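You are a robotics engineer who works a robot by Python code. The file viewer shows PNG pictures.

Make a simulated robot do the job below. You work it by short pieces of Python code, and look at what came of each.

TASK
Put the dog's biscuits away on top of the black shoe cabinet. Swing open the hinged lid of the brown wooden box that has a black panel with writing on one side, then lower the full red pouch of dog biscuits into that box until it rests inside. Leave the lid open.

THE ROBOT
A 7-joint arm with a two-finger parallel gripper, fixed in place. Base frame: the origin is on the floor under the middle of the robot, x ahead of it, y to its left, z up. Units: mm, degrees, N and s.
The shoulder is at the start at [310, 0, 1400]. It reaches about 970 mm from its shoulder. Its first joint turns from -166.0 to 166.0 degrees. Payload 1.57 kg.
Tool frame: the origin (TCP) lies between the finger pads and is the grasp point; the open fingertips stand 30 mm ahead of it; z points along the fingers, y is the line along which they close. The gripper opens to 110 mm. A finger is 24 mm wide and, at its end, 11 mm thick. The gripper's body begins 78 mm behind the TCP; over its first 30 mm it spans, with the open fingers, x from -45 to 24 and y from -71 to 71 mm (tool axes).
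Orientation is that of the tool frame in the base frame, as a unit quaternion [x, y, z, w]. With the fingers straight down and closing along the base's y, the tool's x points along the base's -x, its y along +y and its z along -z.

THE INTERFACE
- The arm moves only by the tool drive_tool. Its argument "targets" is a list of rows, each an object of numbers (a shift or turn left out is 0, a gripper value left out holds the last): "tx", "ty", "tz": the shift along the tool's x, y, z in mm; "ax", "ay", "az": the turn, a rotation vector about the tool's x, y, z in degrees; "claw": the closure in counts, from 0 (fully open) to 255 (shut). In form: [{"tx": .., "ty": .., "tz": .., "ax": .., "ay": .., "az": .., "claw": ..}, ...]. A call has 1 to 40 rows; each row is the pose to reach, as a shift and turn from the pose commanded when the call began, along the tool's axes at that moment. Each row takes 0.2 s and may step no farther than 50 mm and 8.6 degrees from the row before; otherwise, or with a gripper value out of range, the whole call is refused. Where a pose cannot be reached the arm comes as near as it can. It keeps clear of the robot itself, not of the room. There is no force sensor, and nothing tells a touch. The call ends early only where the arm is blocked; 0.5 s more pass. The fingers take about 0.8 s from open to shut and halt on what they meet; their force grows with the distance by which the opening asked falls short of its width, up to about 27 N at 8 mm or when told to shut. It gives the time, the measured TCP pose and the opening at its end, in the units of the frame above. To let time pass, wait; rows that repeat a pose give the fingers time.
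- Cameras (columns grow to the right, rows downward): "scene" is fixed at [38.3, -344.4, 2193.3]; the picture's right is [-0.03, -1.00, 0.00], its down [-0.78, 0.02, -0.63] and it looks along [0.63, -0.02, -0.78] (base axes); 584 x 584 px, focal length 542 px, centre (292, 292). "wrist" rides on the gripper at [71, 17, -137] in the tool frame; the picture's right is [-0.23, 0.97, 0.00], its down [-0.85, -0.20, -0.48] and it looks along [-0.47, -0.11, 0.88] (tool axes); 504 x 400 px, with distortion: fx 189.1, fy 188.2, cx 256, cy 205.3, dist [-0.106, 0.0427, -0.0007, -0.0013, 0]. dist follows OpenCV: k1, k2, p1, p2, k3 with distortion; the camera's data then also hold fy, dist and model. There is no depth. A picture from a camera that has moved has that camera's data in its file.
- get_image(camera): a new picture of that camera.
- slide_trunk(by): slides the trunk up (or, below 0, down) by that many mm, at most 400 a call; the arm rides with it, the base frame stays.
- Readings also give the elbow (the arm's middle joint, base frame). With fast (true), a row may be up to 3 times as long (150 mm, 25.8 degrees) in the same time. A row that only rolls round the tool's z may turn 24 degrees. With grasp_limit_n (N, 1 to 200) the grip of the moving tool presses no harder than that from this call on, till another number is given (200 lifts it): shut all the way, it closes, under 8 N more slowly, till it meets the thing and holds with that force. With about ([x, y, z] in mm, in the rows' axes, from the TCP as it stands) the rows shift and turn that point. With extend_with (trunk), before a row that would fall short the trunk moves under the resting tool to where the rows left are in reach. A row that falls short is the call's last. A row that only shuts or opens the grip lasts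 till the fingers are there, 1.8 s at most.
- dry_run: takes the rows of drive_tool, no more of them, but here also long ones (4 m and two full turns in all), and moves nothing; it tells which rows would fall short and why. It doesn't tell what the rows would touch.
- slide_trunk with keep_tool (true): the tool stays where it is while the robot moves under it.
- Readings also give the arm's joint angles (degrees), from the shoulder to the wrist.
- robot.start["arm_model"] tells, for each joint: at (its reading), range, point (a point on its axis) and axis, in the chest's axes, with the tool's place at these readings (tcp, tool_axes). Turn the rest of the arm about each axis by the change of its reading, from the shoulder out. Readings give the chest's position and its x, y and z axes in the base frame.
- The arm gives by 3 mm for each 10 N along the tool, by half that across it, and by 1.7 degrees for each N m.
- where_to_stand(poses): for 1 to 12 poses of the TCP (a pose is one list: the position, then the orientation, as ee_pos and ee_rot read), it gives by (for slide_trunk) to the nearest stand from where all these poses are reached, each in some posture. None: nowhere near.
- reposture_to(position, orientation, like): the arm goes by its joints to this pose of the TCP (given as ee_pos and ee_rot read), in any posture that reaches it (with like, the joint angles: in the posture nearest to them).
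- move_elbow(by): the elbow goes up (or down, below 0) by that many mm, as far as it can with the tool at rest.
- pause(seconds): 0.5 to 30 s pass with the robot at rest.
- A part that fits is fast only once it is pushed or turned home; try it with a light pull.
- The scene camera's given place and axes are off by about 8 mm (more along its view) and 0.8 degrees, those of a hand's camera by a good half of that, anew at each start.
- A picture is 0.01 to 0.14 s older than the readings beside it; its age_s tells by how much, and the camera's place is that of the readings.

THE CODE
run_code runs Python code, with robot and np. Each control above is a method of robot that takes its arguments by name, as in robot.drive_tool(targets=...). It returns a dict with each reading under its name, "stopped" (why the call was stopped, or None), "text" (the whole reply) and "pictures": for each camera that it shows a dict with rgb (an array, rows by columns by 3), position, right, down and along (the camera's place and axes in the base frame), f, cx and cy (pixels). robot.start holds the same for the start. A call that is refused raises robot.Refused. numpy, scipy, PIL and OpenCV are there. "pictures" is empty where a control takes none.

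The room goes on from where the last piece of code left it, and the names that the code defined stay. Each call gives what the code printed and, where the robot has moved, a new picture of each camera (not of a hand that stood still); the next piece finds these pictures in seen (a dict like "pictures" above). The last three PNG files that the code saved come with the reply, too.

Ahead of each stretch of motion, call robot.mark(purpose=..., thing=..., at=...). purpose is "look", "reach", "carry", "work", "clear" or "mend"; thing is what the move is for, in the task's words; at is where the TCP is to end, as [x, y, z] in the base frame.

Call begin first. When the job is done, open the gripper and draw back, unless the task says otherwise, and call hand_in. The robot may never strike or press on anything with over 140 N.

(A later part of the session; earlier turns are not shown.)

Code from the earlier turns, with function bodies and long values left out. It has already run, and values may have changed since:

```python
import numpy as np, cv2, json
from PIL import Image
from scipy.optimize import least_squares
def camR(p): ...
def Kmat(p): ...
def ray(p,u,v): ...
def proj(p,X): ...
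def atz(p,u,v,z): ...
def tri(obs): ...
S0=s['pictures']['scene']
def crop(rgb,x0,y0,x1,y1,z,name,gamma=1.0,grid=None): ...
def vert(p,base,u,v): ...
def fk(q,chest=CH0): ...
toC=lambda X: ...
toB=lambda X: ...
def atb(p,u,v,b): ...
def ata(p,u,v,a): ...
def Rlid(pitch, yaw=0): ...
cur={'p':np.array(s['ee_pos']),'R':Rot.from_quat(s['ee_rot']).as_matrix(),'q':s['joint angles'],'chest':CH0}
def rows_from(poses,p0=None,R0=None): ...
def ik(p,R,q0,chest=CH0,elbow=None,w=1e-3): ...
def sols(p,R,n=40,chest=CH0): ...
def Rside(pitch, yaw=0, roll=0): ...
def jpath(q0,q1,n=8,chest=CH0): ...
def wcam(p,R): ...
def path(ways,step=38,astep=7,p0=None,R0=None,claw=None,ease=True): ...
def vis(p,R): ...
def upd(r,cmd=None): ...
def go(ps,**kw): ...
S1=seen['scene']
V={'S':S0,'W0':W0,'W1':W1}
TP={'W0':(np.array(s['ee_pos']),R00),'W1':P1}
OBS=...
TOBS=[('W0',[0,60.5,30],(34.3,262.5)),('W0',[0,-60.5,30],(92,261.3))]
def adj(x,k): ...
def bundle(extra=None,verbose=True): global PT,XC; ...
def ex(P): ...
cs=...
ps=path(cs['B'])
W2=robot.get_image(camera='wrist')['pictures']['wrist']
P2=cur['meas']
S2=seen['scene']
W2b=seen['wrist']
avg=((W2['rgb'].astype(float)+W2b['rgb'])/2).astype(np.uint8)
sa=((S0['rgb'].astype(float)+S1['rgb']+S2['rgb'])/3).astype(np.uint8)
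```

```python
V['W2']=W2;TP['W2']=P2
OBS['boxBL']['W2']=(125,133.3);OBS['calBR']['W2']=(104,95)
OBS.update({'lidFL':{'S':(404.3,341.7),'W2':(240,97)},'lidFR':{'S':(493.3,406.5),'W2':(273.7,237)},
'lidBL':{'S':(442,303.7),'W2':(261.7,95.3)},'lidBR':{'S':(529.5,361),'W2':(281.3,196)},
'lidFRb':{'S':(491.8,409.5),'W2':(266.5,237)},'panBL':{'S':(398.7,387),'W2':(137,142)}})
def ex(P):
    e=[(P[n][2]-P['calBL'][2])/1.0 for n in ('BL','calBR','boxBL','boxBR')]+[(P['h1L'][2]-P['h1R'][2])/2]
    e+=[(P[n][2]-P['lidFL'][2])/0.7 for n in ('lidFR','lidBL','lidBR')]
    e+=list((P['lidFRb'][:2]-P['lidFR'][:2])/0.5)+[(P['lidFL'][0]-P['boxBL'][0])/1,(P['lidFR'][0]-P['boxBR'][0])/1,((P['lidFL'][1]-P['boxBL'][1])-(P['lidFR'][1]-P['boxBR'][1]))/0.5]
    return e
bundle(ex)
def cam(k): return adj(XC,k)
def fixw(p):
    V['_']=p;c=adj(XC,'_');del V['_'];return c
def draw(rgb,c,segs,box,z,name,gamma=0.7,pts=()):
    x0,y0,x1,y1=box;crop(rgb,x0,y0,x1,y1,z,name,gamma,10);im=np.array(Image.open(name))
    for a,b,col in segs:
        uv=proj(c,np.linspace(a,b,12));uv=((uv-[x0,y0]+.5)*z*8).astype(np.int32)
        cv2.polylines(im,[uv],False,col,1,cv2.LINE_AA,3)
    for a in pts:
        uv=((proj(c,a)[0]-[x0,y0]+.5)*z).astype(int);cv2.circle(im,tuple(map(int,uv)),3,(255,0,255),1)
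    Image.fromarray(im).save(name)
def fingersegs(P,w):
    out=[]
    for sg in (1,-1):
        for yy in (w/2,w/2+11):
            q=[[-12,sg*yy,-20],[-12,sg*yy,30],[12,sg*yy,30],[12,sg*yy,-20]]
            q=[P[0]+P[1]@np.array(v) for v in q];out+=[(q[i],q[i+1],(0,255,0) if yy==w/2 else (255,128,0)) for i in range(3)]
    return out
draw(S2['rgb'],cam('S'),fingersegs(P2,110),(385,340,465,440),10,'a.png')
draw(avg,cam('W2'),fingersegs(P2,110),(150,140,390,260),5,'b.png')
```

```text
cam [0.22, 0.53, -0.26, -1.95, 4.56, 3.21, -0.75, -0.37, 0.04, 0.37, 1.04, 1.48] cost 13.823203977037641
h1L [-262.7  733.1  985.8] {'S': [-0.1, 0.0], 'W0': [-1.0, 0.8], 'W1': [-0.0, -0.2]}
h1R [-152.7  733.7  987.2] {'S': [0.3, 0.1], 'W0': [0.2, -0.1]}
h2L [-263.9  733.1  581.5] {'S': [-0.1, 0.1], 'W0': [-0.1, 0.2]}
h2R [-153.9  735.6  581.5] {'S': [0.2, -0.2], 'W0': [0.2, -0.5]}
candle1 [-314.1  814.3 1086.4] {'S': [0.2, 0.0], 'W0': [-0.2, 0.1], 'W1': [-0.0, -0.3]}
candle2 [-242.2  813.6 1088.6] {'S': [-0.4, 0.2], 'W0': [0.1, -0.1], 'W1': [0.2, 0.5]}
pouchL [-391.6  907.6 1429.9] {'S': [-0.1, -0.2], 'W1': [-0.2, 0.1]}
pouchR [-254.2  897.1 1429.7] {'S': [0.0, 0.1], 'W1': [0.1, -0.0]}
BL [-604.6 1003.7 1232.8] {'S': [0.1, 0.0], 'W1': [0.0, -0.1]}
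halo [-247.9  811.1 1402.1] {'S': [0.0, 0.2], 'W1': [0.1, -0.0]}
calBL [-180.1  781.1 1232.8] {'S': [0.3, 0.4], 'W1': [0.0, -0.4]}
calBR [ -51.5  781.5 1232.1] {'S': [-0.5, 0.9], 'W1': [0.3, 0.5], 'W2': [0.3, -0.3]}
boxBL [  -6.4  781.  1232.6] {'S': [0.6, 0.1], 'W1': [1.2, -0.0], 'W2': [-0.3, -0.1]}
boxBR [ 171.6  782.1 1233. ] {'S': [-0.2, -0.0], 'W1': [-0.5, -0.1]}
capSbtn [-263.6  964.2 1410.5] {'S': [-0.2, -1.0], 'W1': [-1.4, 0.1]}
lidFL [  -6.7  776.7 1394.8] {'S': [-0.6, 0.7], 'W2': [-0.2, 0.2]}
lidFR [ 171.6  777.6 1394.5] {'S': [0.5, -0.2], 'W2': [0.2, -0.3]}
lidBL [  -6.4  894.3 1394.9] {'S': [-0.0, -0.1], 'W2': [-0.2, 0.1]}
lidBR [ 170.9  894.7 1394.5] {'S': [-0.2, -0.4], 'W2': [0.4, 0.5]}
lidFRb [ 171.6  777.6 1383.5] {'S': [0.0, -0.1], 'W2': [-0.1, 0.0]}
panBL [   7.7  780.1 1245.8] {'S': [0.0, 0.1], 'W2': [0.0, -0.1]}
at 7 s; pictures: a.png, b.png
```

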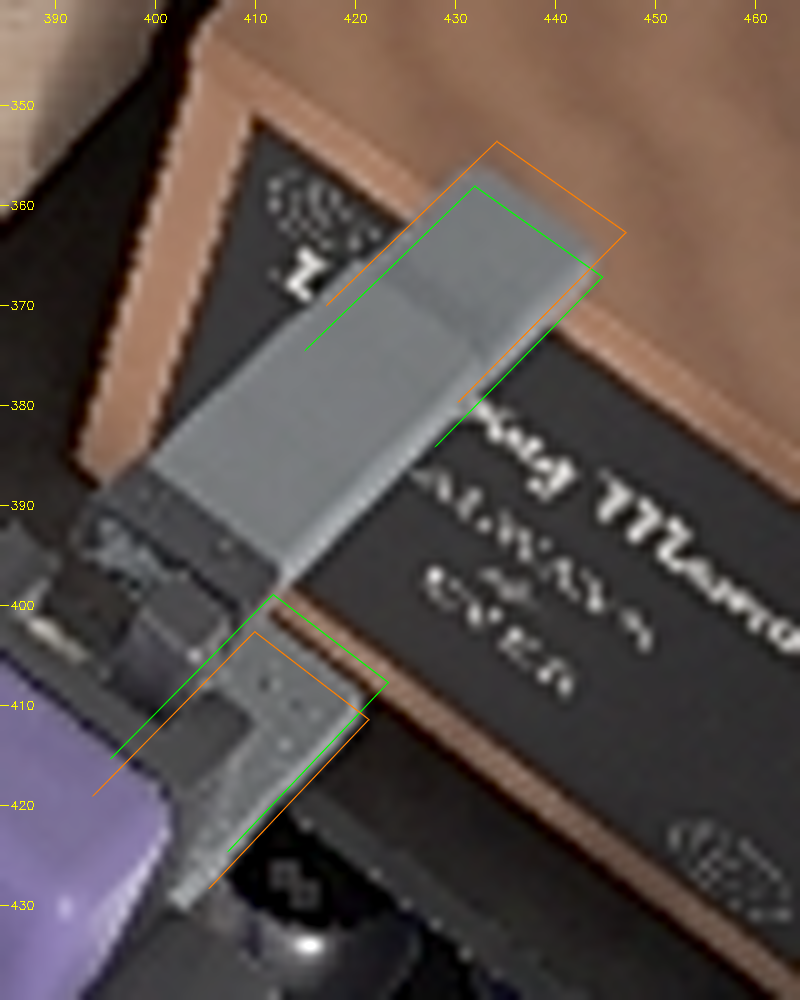

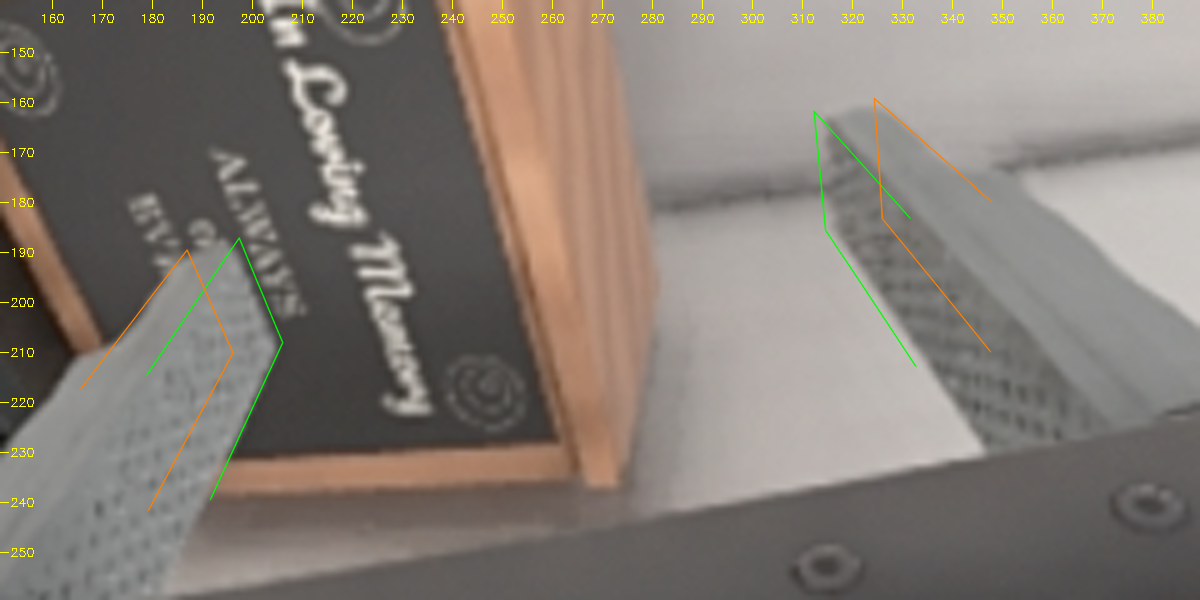

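```python
FOBS=[([11,-55,29],(197,188.5)),([-11,-55,29],(204.5,207)),([11,55,29],(314.5,163.5)),([-11,55,29],(316.5,184))]
TOBS+= [('W2',[11,65,28.5],(432.3,355.7)),('W2',[-11,65,28.5],(443.7,364)),('W2',[-11,-55,29],(421,408.7))]
def bundle(extra=None,verbose=True,show=None):
    global XC,PT
    names=list(OBS);X0=[tri([(V[k],*uv) for k,uv in OBS[n].items()])[0] for n in names]
    def f(x):
        cs={k:adj(x,k) for k in V};e=[x[0:3]/0.6,x[3:6]/7,x[6:9]/0.4,x[9:12]/3.5]
        P={n:x[12+3*i:15+3*i] for i,n in enumerate(names)}
        for n in names:
            for k,uv in OBS[n].items(): e.append((proj(cs[k],P[n])[0]-uv)/0.7)
        for k,t,uv in TOBS: e.append((proj(cs['S'],TP[k][0]+TP[k][1]@t)[0]-uv)/0.8)
        for t,uv in FOBS: e.append((proj(cs['W2'],TP['W2'][0]+TP['W2'][1]@t)[0]-uv)/1.0)
        if extra: e.append(np.array(extra({n:toC(v) for n,v in P.items()})))
        return np.concatenate(e)
    r=least_squares(f,np.r_[np.zeros(12),np.concatenate(X0)],loss='soft_l1')
    XC=r.x[:12];PT={n:toC(r.x[12+3*i:15+3*i]) for i,n in enumerate(names)}
    if verbose:
        print('cam',np.round(XC,2).tolist(),'cost',r.cost)
        for n in names:
            if show is None or any(n.startswith(x) for x in show): print(n,PT[n],{k:(proj(adj(XC,k),toB(PT[n]))[0]-uv).round(1).tolist() for k,uv in OBS[n].items()})
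bundle(ex,show=['lid','box','pouch','pan'])
off=cur['meas'][0]-cur['p']
bf=(PT['lidFL'][1]+PT['lidFR'][1])/2;zl=PT['lidFRb'][2];print(bf,zl)
EDGE=np.array([0,11,29.5])
def edgepose(a,b,z,pit,yaw=0):
    R=Rside(pit,yaw);return (toB([a,b,z])-R@EDGE-off,R)
ws=[edgepose(80,bf-18,zl-6,12),edgepose(80,bf+2.5,zl-7,12)]
ps=path(ws,step=12,claw=255)
print([toC(p[0]).round().tolist() for p in ps])
t=robot.dry_run(targets=rows_from(ps))['text'];print(t)
if t.startswith('every') and abs(bf-777)<4:
    robot.mark(purpose='reach',thing='lid of the brown wooden box',at=ps[-1][0].tolist())
    r=go(ps)
    W3=robot.get_image(camera='wrist')['pictures']['wrist'];P3=cur['meas']
    print('edge',toC(P3[0]+P3[1]@EDGE))
    crop(W3['rgb'],200,130,320,250,9,'a.png',0.8,10)
    S3=robot.get_image(camera='scene')['pictures']['scene'];crop(S3['rgb'],390,330,500,440,9,'b.png',0.7,10)
```

```text
cam [0.29, 0.68, -0.19, -0.3, 0.67, 6.48, -0.6, -0.46, -0.03, 0.26, 1.31, 4.35] cost 16.919783736121747
pouchL [-391.7  910.6 1428.2] {'S': [-0.0, -0.0], 'W1': [-0.0, 0.0]}
pouchR [-254.   900.2 1428.2] {'S': [0.1, 0.2], 'W1': [0.2, -0.0]}
boxBL [  -5.5  783.6 1230.9] {'S': [0.4, 0.2], 'W1': [1.0, -0.1], 'W2': [-0.2, -0.1]}
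boxBR [ 173.2  785.3 1231.3] {'S': [-0.2, -0.0], 'W1': [-0.5, -0.1]}
lidFL [  -5.8  779.9 1393.2] {'S': [-0.6, 0.8], 'W2': [-0.2, 0.2]}
lidFR [ 173.2  781.3 1392.9] {'S': [0.5, -0.1], 'W2': [0.3, -0.4]}
lidBL [  -5.8  898.1 1393.3] {'S': [-0.1, -0.1], 'W2': [-0.1, 0.1]}
lidBR [ 172.2  898.8 1392.9] {'S': [-0.2, -0.4], 'W2': [0.5, 0.5]}
lidFRb [ 173.2  781.3 1381.9] {'S': [0.1, -0.0], 'W2': [-0.0, -0.1]}
panBL [   8.6  783.5 1243.1] {'S': [0.0, 0.1], 'W2': [0.0, -0.1]}
780.5963311082303 1381.9364314751303
[[71.0, 706.0, 1400.0], [74.0, 710.0, 1389.0], [76.0, 716.0, 1379.0], [78.0, 724.0, 1372.0], [78.0, 735.0, 1368.0], [78.0, 747.0, 1368.0], [78.0, 753.0, 1368.0]]
every row is in reach
t 9.0 stopped None tcpC [  78.6  753.4 1370.5] err [0.5 0.9 2.8] ang 0.35 grip 0.0 q [124.8, 47.7, -42.8, 120.9, 52.7, -66.4, 94.2] elbow [161.6, -260.7, 1158.5] chest [309.7, -0.8, 1393.0]
edge [  78.5  784.6 1375.1]
at 9 s; pictures: scene, wrist, a.png, b.png
```

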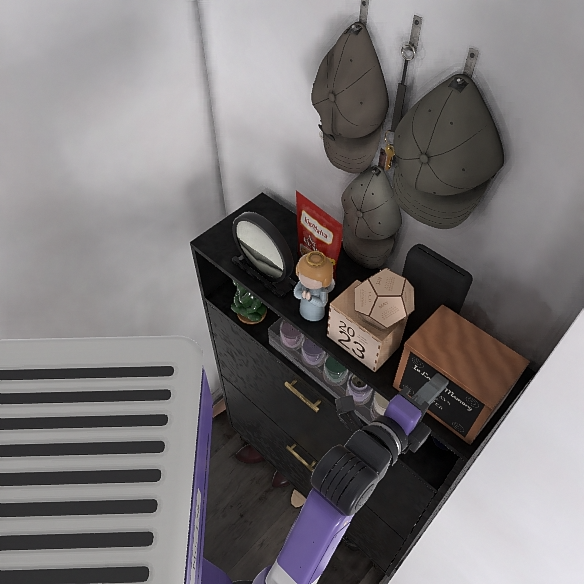

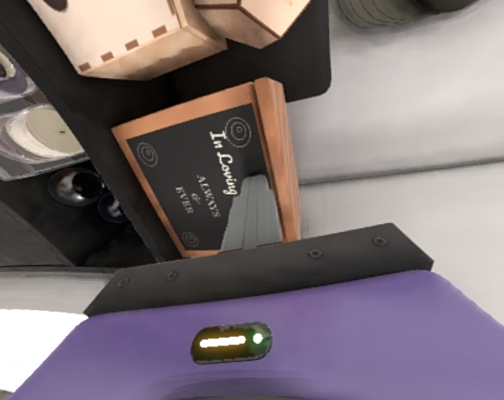

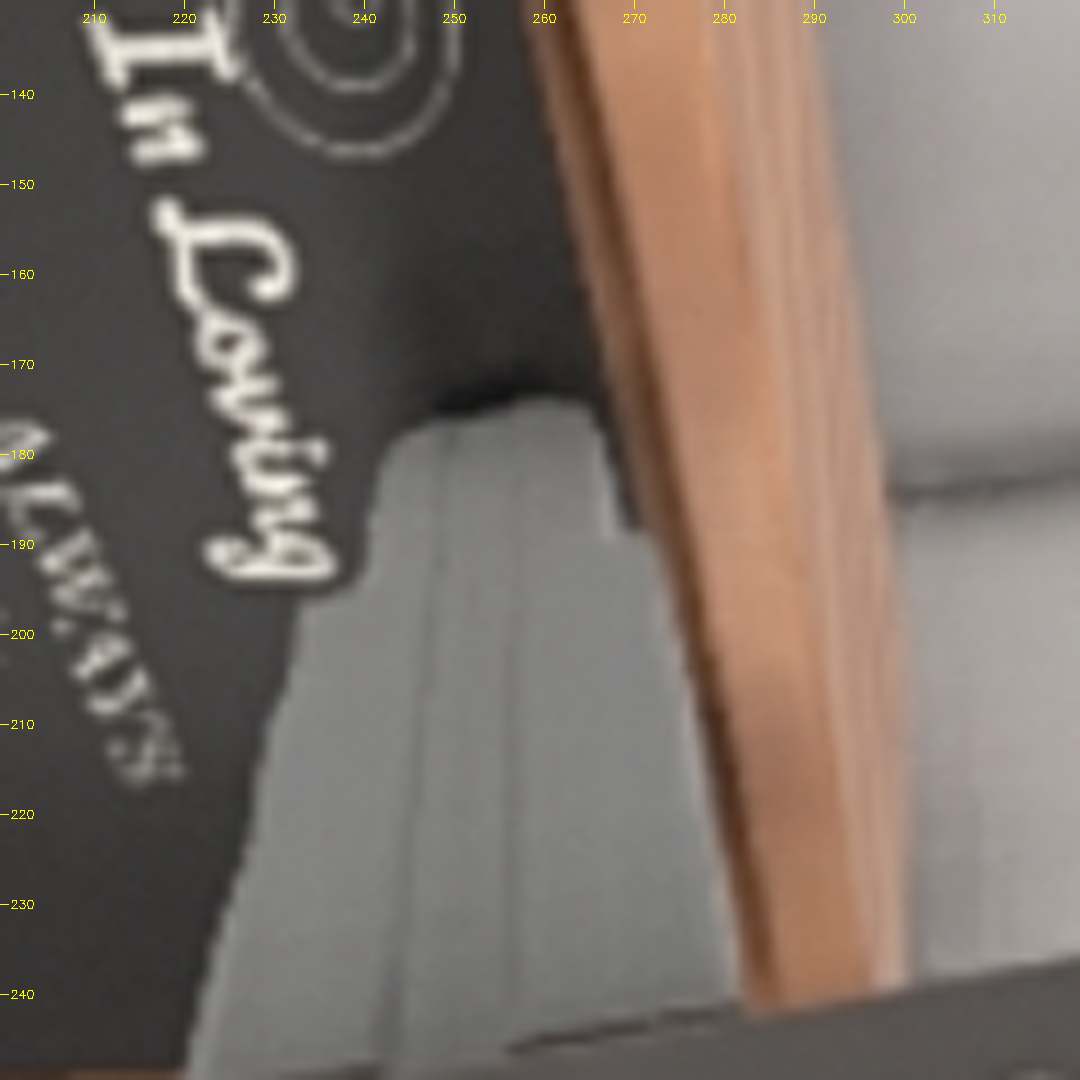

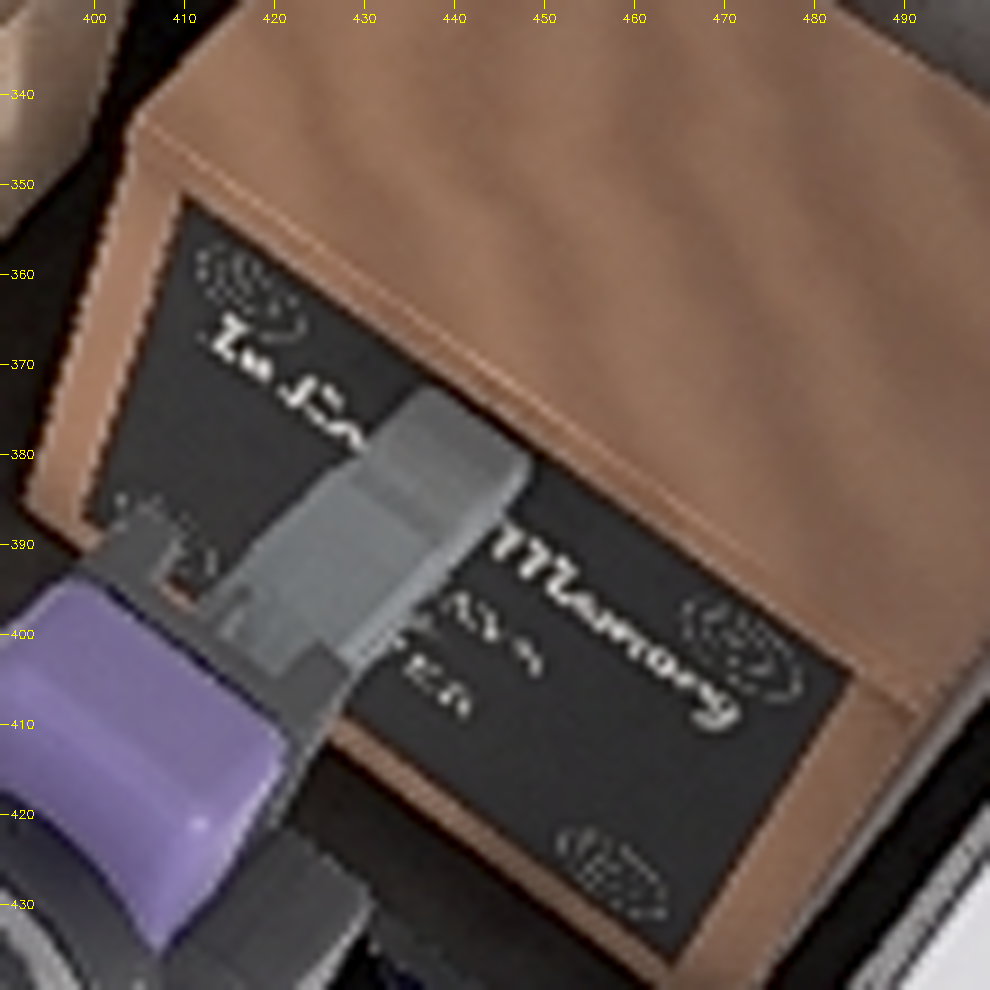

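```python
def shift(a,b,box):
    x0,y0,x1,y1=box;g=lambda im:cv2.cvtColor(im[y0:y1,x0:x1],cv2.COLOR_RGB2GRAY).astype(np.float32)
    M=np.eye(2,3,dtype=np.float32);cc,M=cv2.findTransformECC(g(a),g(b),M,cv2.MOTION_TRANSLATION,(3,100,1e-6),None,1);return np.round(M[:,2],2).tolist()
print(shift(S0['rgb'],S3['rgb'],(430,295,470,325)),shift(S0['rgb'],S3['rgb'],(460,395,500,445)),shift(S0['rgb'],S3['rgb'],(290,185,345,235)))
crop(W3['rgb'],235,60,305,130,12,'a.png',0.8,5)
crop(W3['rgb'],65,60,165,160,9,'b.png',0.8,5)
for n in ('boxBL','lidFL','lidBL','calBR','panBL'):print(n,proj(fixw(W3),toB(PT[n])))
```

```text
[0.0, -0.009999999776482582] [0.029999999329447746, 0.0] [-0.009999999776482582, 0.029999999329447746]
boxBL [[111.3 127.4]]
lidFL [[269.5  74.5]]
lidBL [[283.8  82.6]]
calBR [[80.  73.6]]
panBL [[127.3 138.9]]
at 9 s; pictures: a.png, b.png
```

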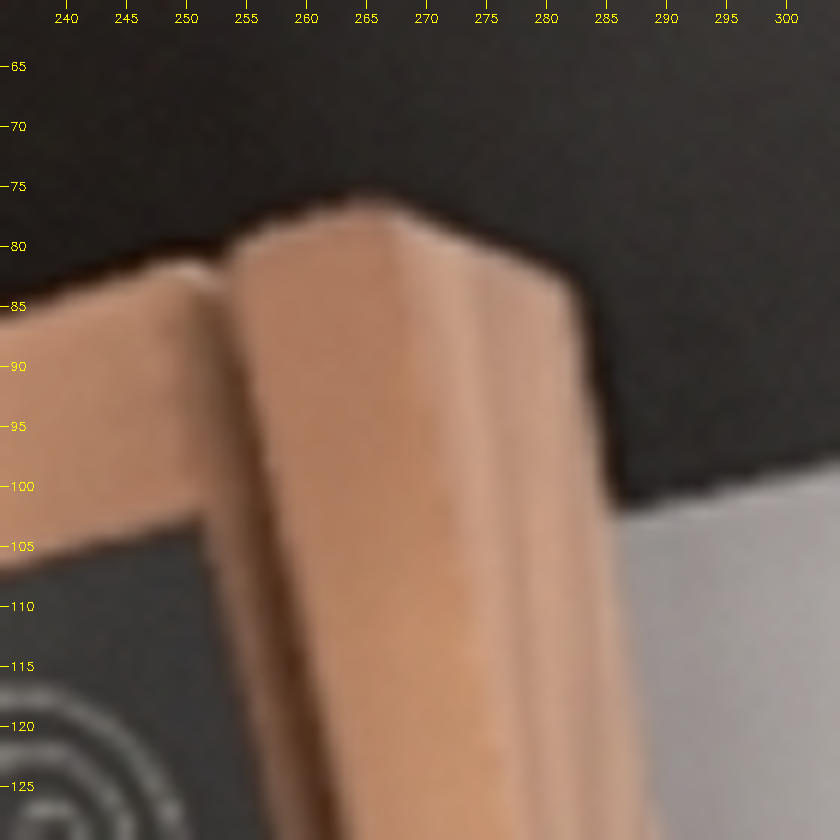

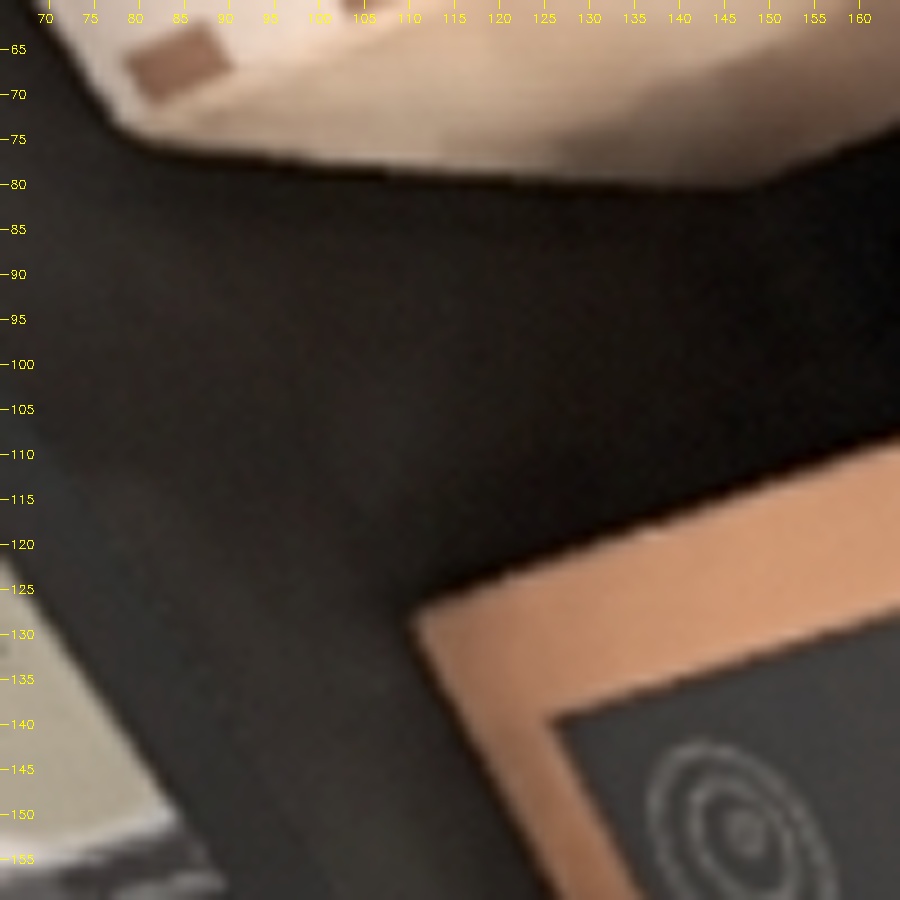

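```python
off=cur['meas'][0]-cur['p']
pts=[(785.5,1380),(786,1386),(786.5,1393),(787.5,1400),(790.5,1407),(796,1414),(803,1422),(810,1432)]
ps=[list(edgepose(78.5,b,z,12))+[255] for b,z in pts]
t=robot.dry_run(targets=rows_from(ps))['text'];print(t)
if t.startswith('every'):
    robot.mark(purpose='work',thing='lid of the brown wooden box',at=ps[-1][0].tolist())
    r=go(ps)
    W4=robot.get_image(camera='wrist')['pictures']['wrist'];P4=cur['meas']
    print('edge',toC(P4[0]+P4[1]@EDGE))
    crop(W4['rgb'],80,40,340,280,4,'a.png',0.7,20)
    S4=robot.get_image(camera='scene')['pictures']['scene'];crop(S4['rgb'],380,240,560,450,5,'b.png',0.6,10)
```

```text
every row is in reach
t 10.9 stopped None tcpC [  78.7  778.6 1426.1] err [0.7 0.7 1.5] ang 0.27 grip 0.0 q [119.8, 56.8, -39.6, 115.8, 53.6, -68.1, 98.7] elbow [162.5, -302.1, 1207.8] chest [309.7, -1.0, 1392.6]
edge [  78.7  809.8 1430.7]
at 11 s; pictures: scene, wrist, a.png, b.png
```

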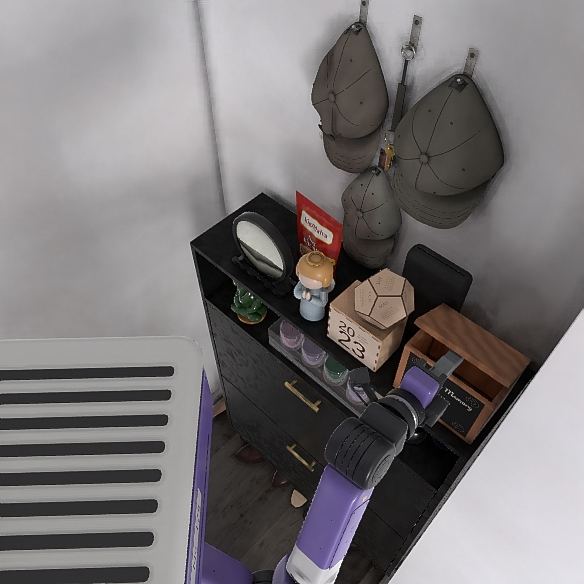

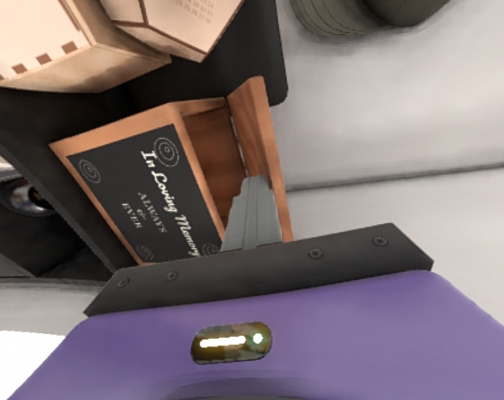

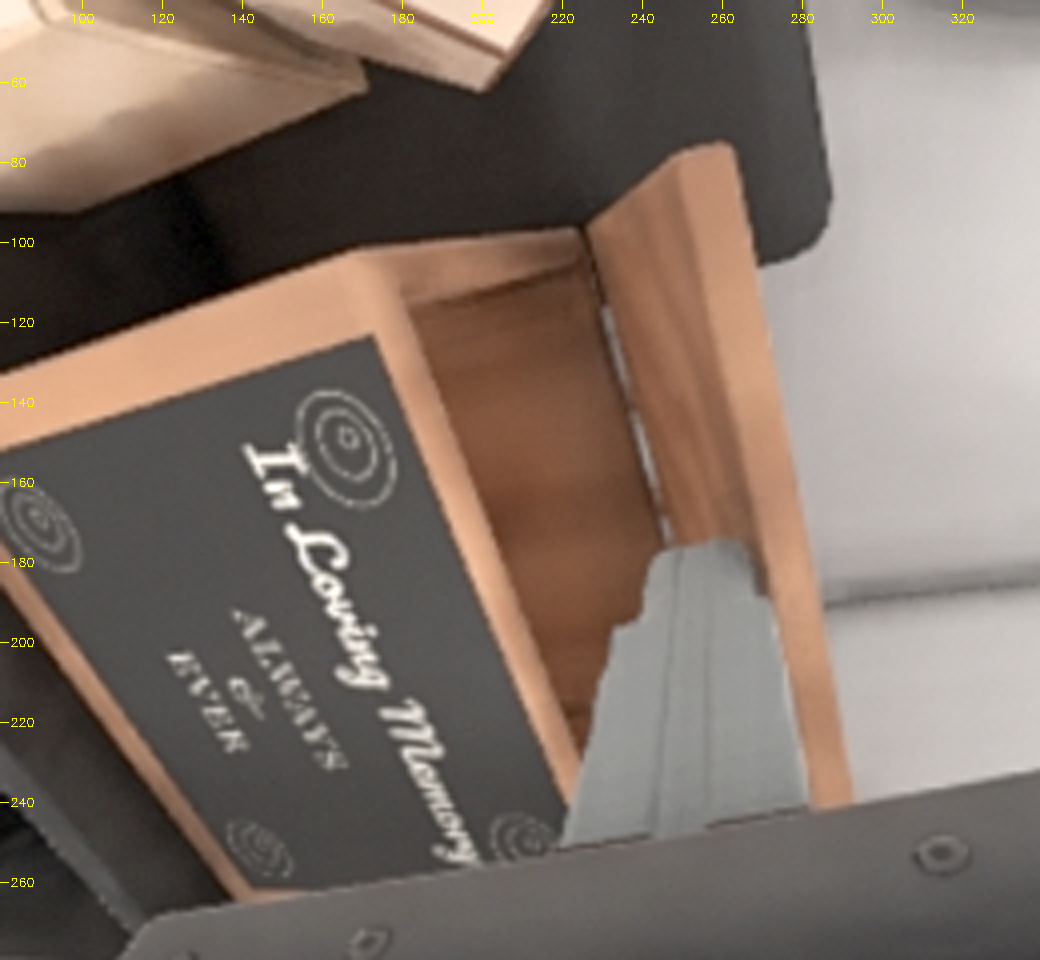

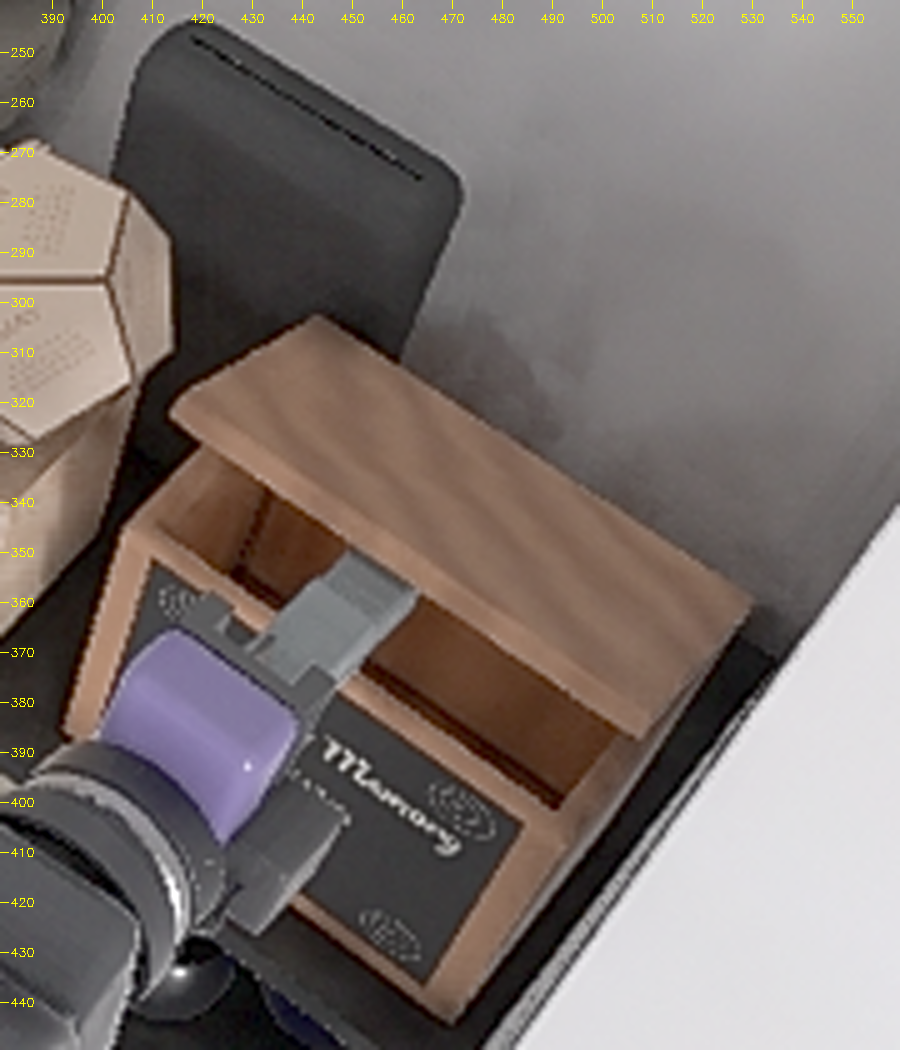

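```python
V['W3']=W3;TP['W3']=P3;V['W4']=W4;TP['W4']=P4
OBS['lidFL']['W3']=(266.7,75.7);OBS['lidBL']['W3']=(282,82.5);OBS['boxBL']['W3']=(110.3,127.7);OBS['panBL']['W3']=(125.5,139.5);OBS['calBR']['W3']=(78.5,75)
OBS['rimFL']={'S':(404.3,346),'W3':(249.5,80.7),'W4':(166,101.5)}
OBS['boxBL']['W4']=(49,144)
bundle(ex,show=['lid','box','pouch','rim'])
print('black thing corner',toC(tri([(cam('S'),471,275),(cam('W4'),286,97),(cam('W2'),300,100)])[0]))
print('shift',shift(S0['rgb'],S4['rgb'],(455,415,485,448)))
hb=(PT['lidBL'][1]+PT['lidBR'][1])/2;hz=PT['rimFL'][2]+0.5;print(hb,hz)
off=cur['meas'][0]-cur['p']
ps=[list(edgepose(78.5,hb-100*np.cos(t),hz+100*np.sin(t),12))+[255] for t in np.radians([33,40,48,56,64,72,79,85,89])]
t=robot.dry_run(targets=rows_from(ps))['text'];print(t)
if t.startswith('every') and abs(hb-898)<6:
    robot.mark(purpose='work',thing='lid of the brown wooden box',at=ps[-1][0].tolist())
    r=go(ps)
    W5=robot.get_image(camera='wrist')['pictures']['wrist'];P5=cur['meas']
    print('edge',toC(P5[0]+P5[1]@EDGE))
    crop(W5['rgb'],60,20,340,280,4,'a.png',0.7,20)
    S5=robot.get_image(camera='scene')['pictures']['scene'];crop(S5['rgb'],380,240,580,450,5,'b.png',0.6,10)
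```

```text
cam [0.29, 0.72, -0.22, -0.01, 0.88, 7.43, -0.58, -0.6, -0.01, 0.81, 1.38, 4.9] cost 26.22118360300327
pouchL [-391.6  910.9 1428. ] {'S': [0.0, 0.0], 'W1': [0.0, -0.0]}
pouchR [-253.9  900.5 1427.9] {'S': [0.1, 0.3], 'W1': [0.3, -0.0]}
boxBL [  -5.3  784.6 1230.2] {'S': [0.7, -0.0], 'W1': [1.7, -0.4], 'W2': [0.1, 0.0], 'W3': [1.2, -0.1], 'W4': [-1.7, 0.3]}
boxBR [ 173.5  785.1 1230.8] {'S': [-0.2, 0.1], 'W1': [-0.4, -0.1]}
lidFL [  -5.4  781.5 1391.7] {'S': [-0.1, 0.9], 'W2': [-1.3, 0.7], 'W3': [0.8, -0.4]}
lidFR [ 173.5  781.8 1391.8] {'S': [0.5, 0.0], 'W2': [-0.3, -0.4]}
lidBL [  -6.   899.5 1391.7] {'S': [-0.0, -0.1], 'W2': [-0.9, 0.1], 'W3': [0.6, 0.0]}
lidBR [ 172.5  899.9 1391.6] {'S': [-0.1, -0.4], 'W2': [0.1, 0.4]}
lidFRb [ 173.5  781.8 1381.6] {'S': [0.2, -0.1], 'W2': [-0.1, -0.0]}
rimFL [  -5.8  785.1 1377.4] {'S': [-0.4, -0.5], 'W3': [-0.0, -0.1], 'W4': [0.0, 0.3]}
black thing corner [  12.6  945.1 1448.3]
shift [-0.019999999552965164, 0.019999999552965164]
899.7239949549454 1377.8749373026885
every row is in reach
t 13.2 stopped None tcpC [  78.7  865.1 1473.2] err [ 0.9 -1.1  1.5] ang 0.35 grip 0.0 q [109.5, 67.1, -38.8, 99.5, 51.7, -63.5, 99.0] elbow [208.4, -349.6, 1276.5] chest [310.3, -1.5, 1394.3]
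edge [  78.6  896.2 1477.8]
at 13 s; pictures: scene, wrist, a.png, b.png
```

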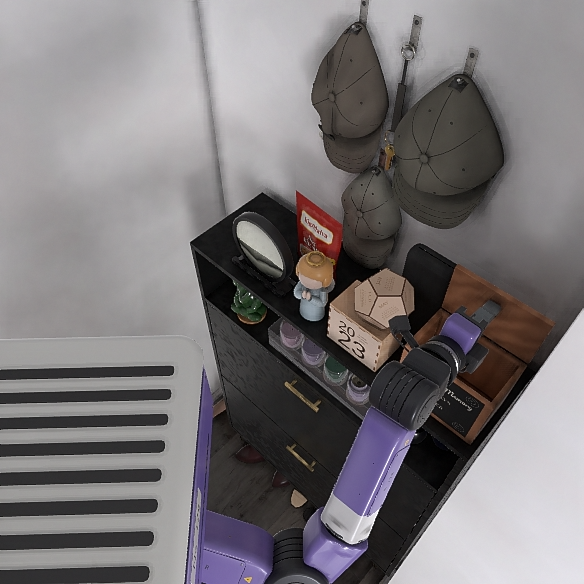

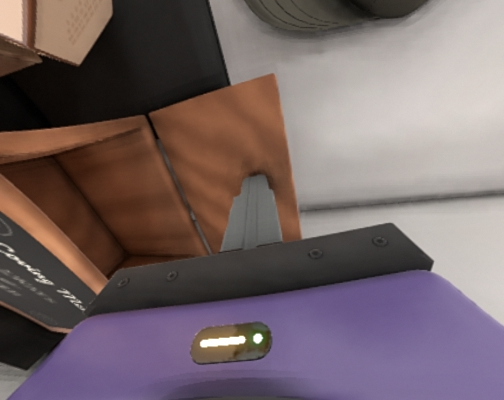

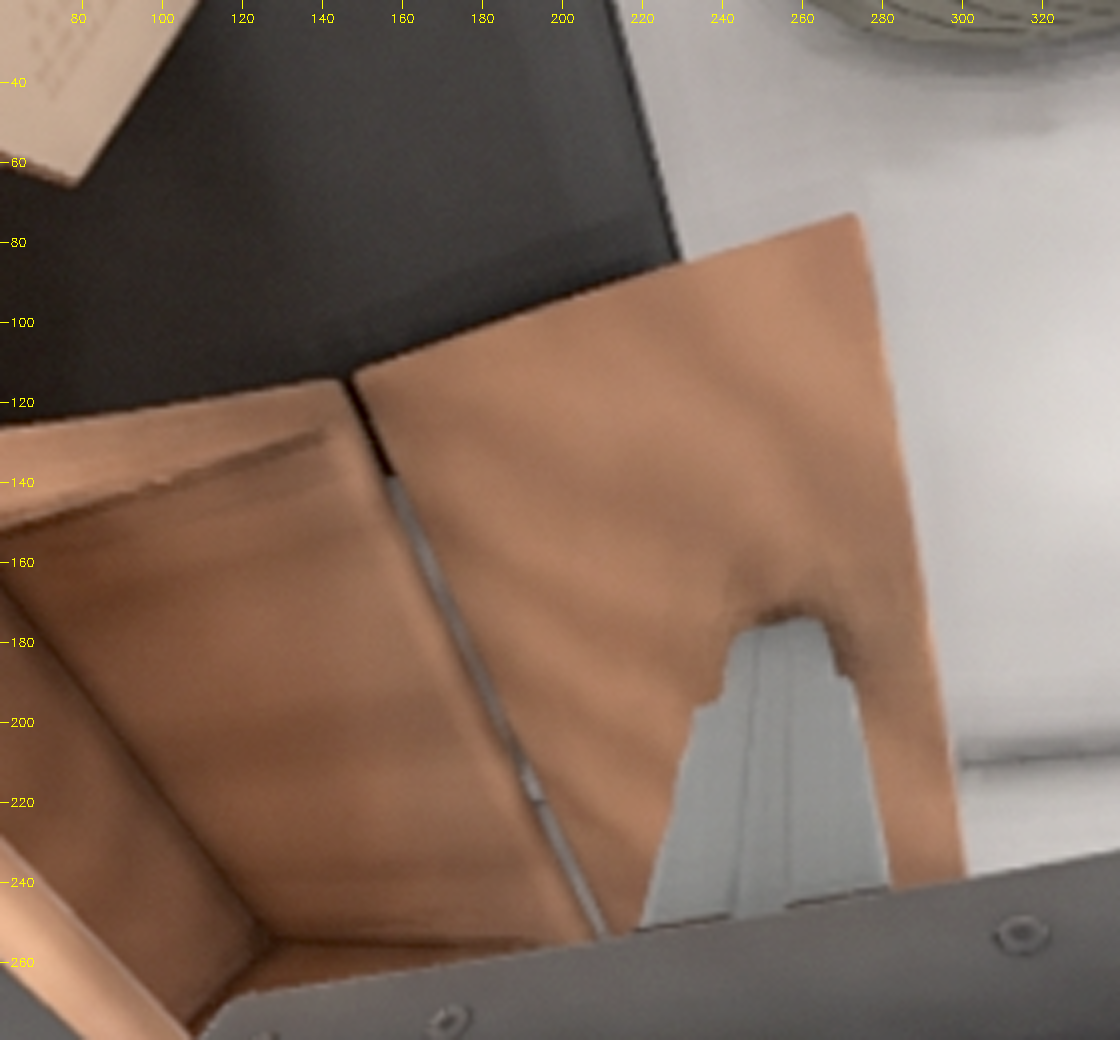

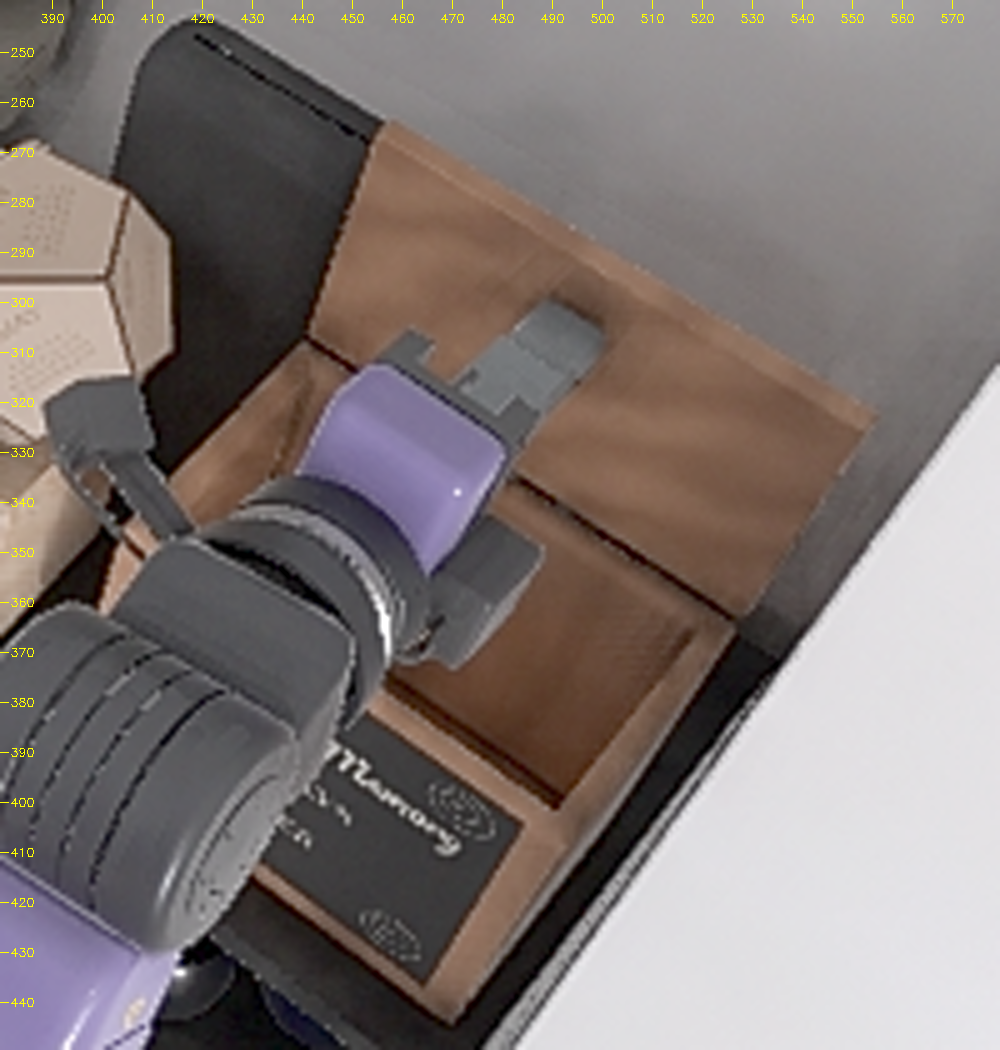

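```python
def lidangle(Wp,uvw,uvs):
    X=toC(tri([(fixw(Wp),*uvw),(cam('S'),*uvs)])[0]);return X,np.degrees(np.arctan2(X[2]-1380,hb-X[1]))
print(lidangle(W5,(273.5,72.5),(454.5,266.5)))
print('hinge L',toC(tri([(fixw(W5),147,113.5),(cam('S'),440.7,306.5),(cam('W4'),226,97)])[0]))
print('shift',shift(S0['rgb'],S5['rgb'],(455,415,485,448)))
off=cur['meas'][0]-cur['p']
ps=[list(edgepose(78.5,b,z,12))+[255] for b,z in [(900,1477.8),(904.5,1477.7),(909,1477.4)]]
robot.mark(purpose='work',thing='lid of the brown wooden box',at=ps[-1][0].tolist())
r=go(ps)
W6=robot.get_image(camera='wrist')['pictures']['wrist'];P6=cur['meas']
print('edge',toC(P6[0]+P6[1]@EDGE))
crop(W6['rgb'],60,20,340,280,4,'a.png',0.7,20)
S6=robot.get_image(camera='scene')['pictures']['scene'];crop(S6['rgb'],380,240,580,450,5,'b.png',0.6,10)
print('shift',shift(S0['rgb'],S6['rgb'],(455,415,485,448)))
```

```text
(array([  -5.8,  896.1, 1500.2]), np.float64(88.27618658052677))
hinge L [  -6.1  900.1 1380.7]
shift [-0.009999999776482582, 0.0]
t 14.2 stopped None tcpC [  78.5  878.2 1473.1] err [ 0.9 -0.8  1.8] ang 0.26 grip 0.0 q [108.1, 67.6, -38.8, 97.3, 51.2, -62.4, 98.4] elbow [220.6, -354.0, 1275.4] chest [310.3, -1.6, 1394.3]
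edge [  78.6  909.3 1477.7]
shift [-0.009999999776482582, 0.009999999776482582]
at 14 s; pictures: scene, wrist, a.png, b.png
```

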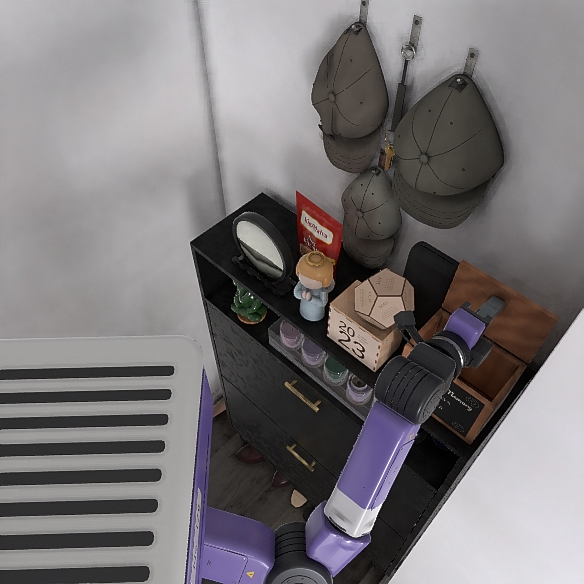

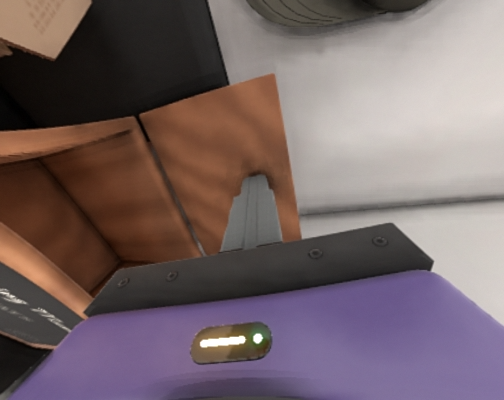

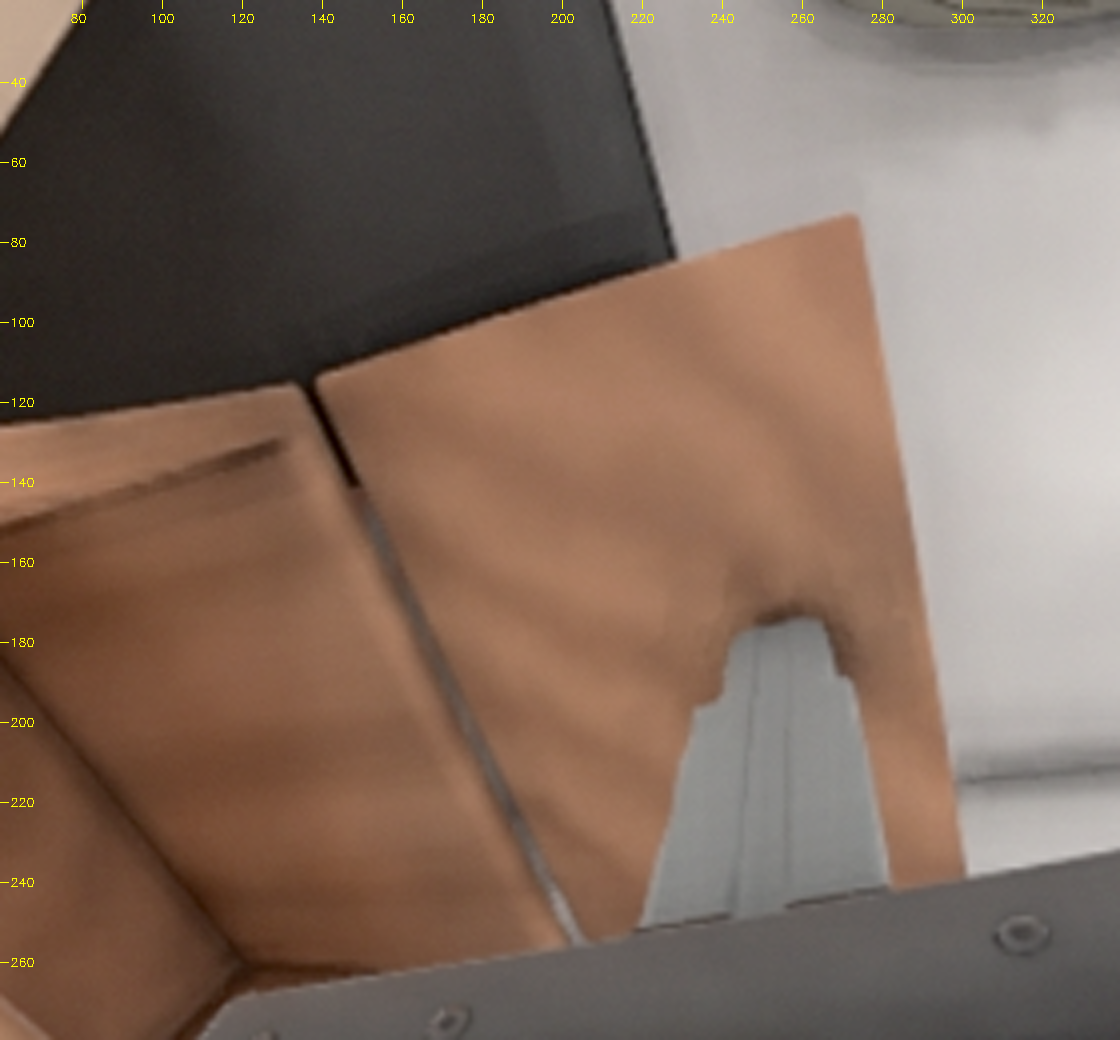

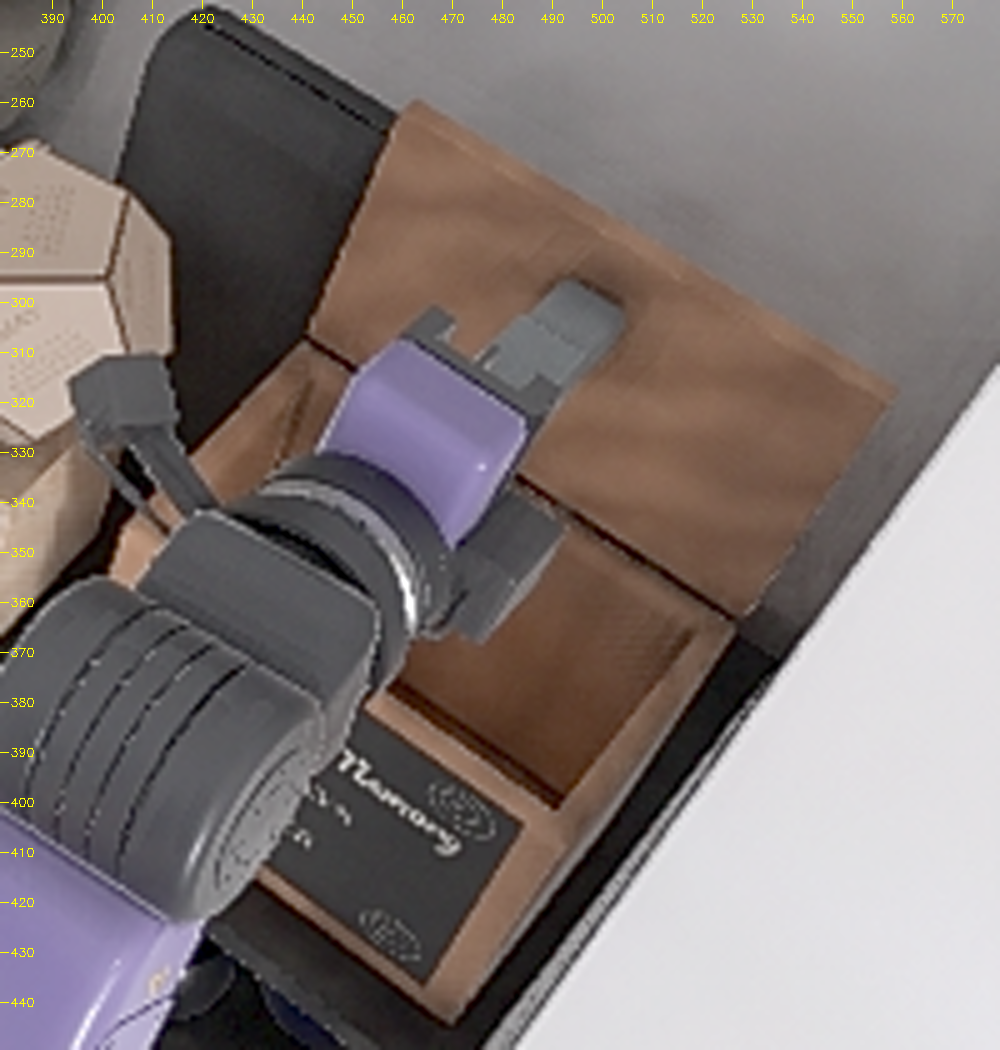

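```python
for n,Sx in (('S4',S4),('S5',S5),('S6',S6)): print(n,shift(S0['rgb'],Sx['rgb'],(402,236,440,262)))
ims=[]
for Sx in (S0,S5,S6):
    crop(Sx['rgb'],392,232,480,345,5,'t.png',0.4,10);ims.append(np.array(Image.open('t.png')))
Image.fromarray(np.hstack(ims)).save('a.png')
crop(W4['rgb'],0,0,300,140,4,'b.png',0.4,20)
crop(W5['rgb'],0,0,300,140,4,'c.png',0.4,20)
print(lidangle(W6,(273.5,72.5),(460,262)))
```

```text
S4 [0.009999999776482582, 0.05000000074505806]
S5 [0.5, -0.3100000023841858]
S6 [2.5999999046325684, -2.430000066757202]
(array([  -5.6,  913.1, 1498.2]), np.float64(96.44600215777223))
at 14 s; pictures: a.png, b.png, c.png
```

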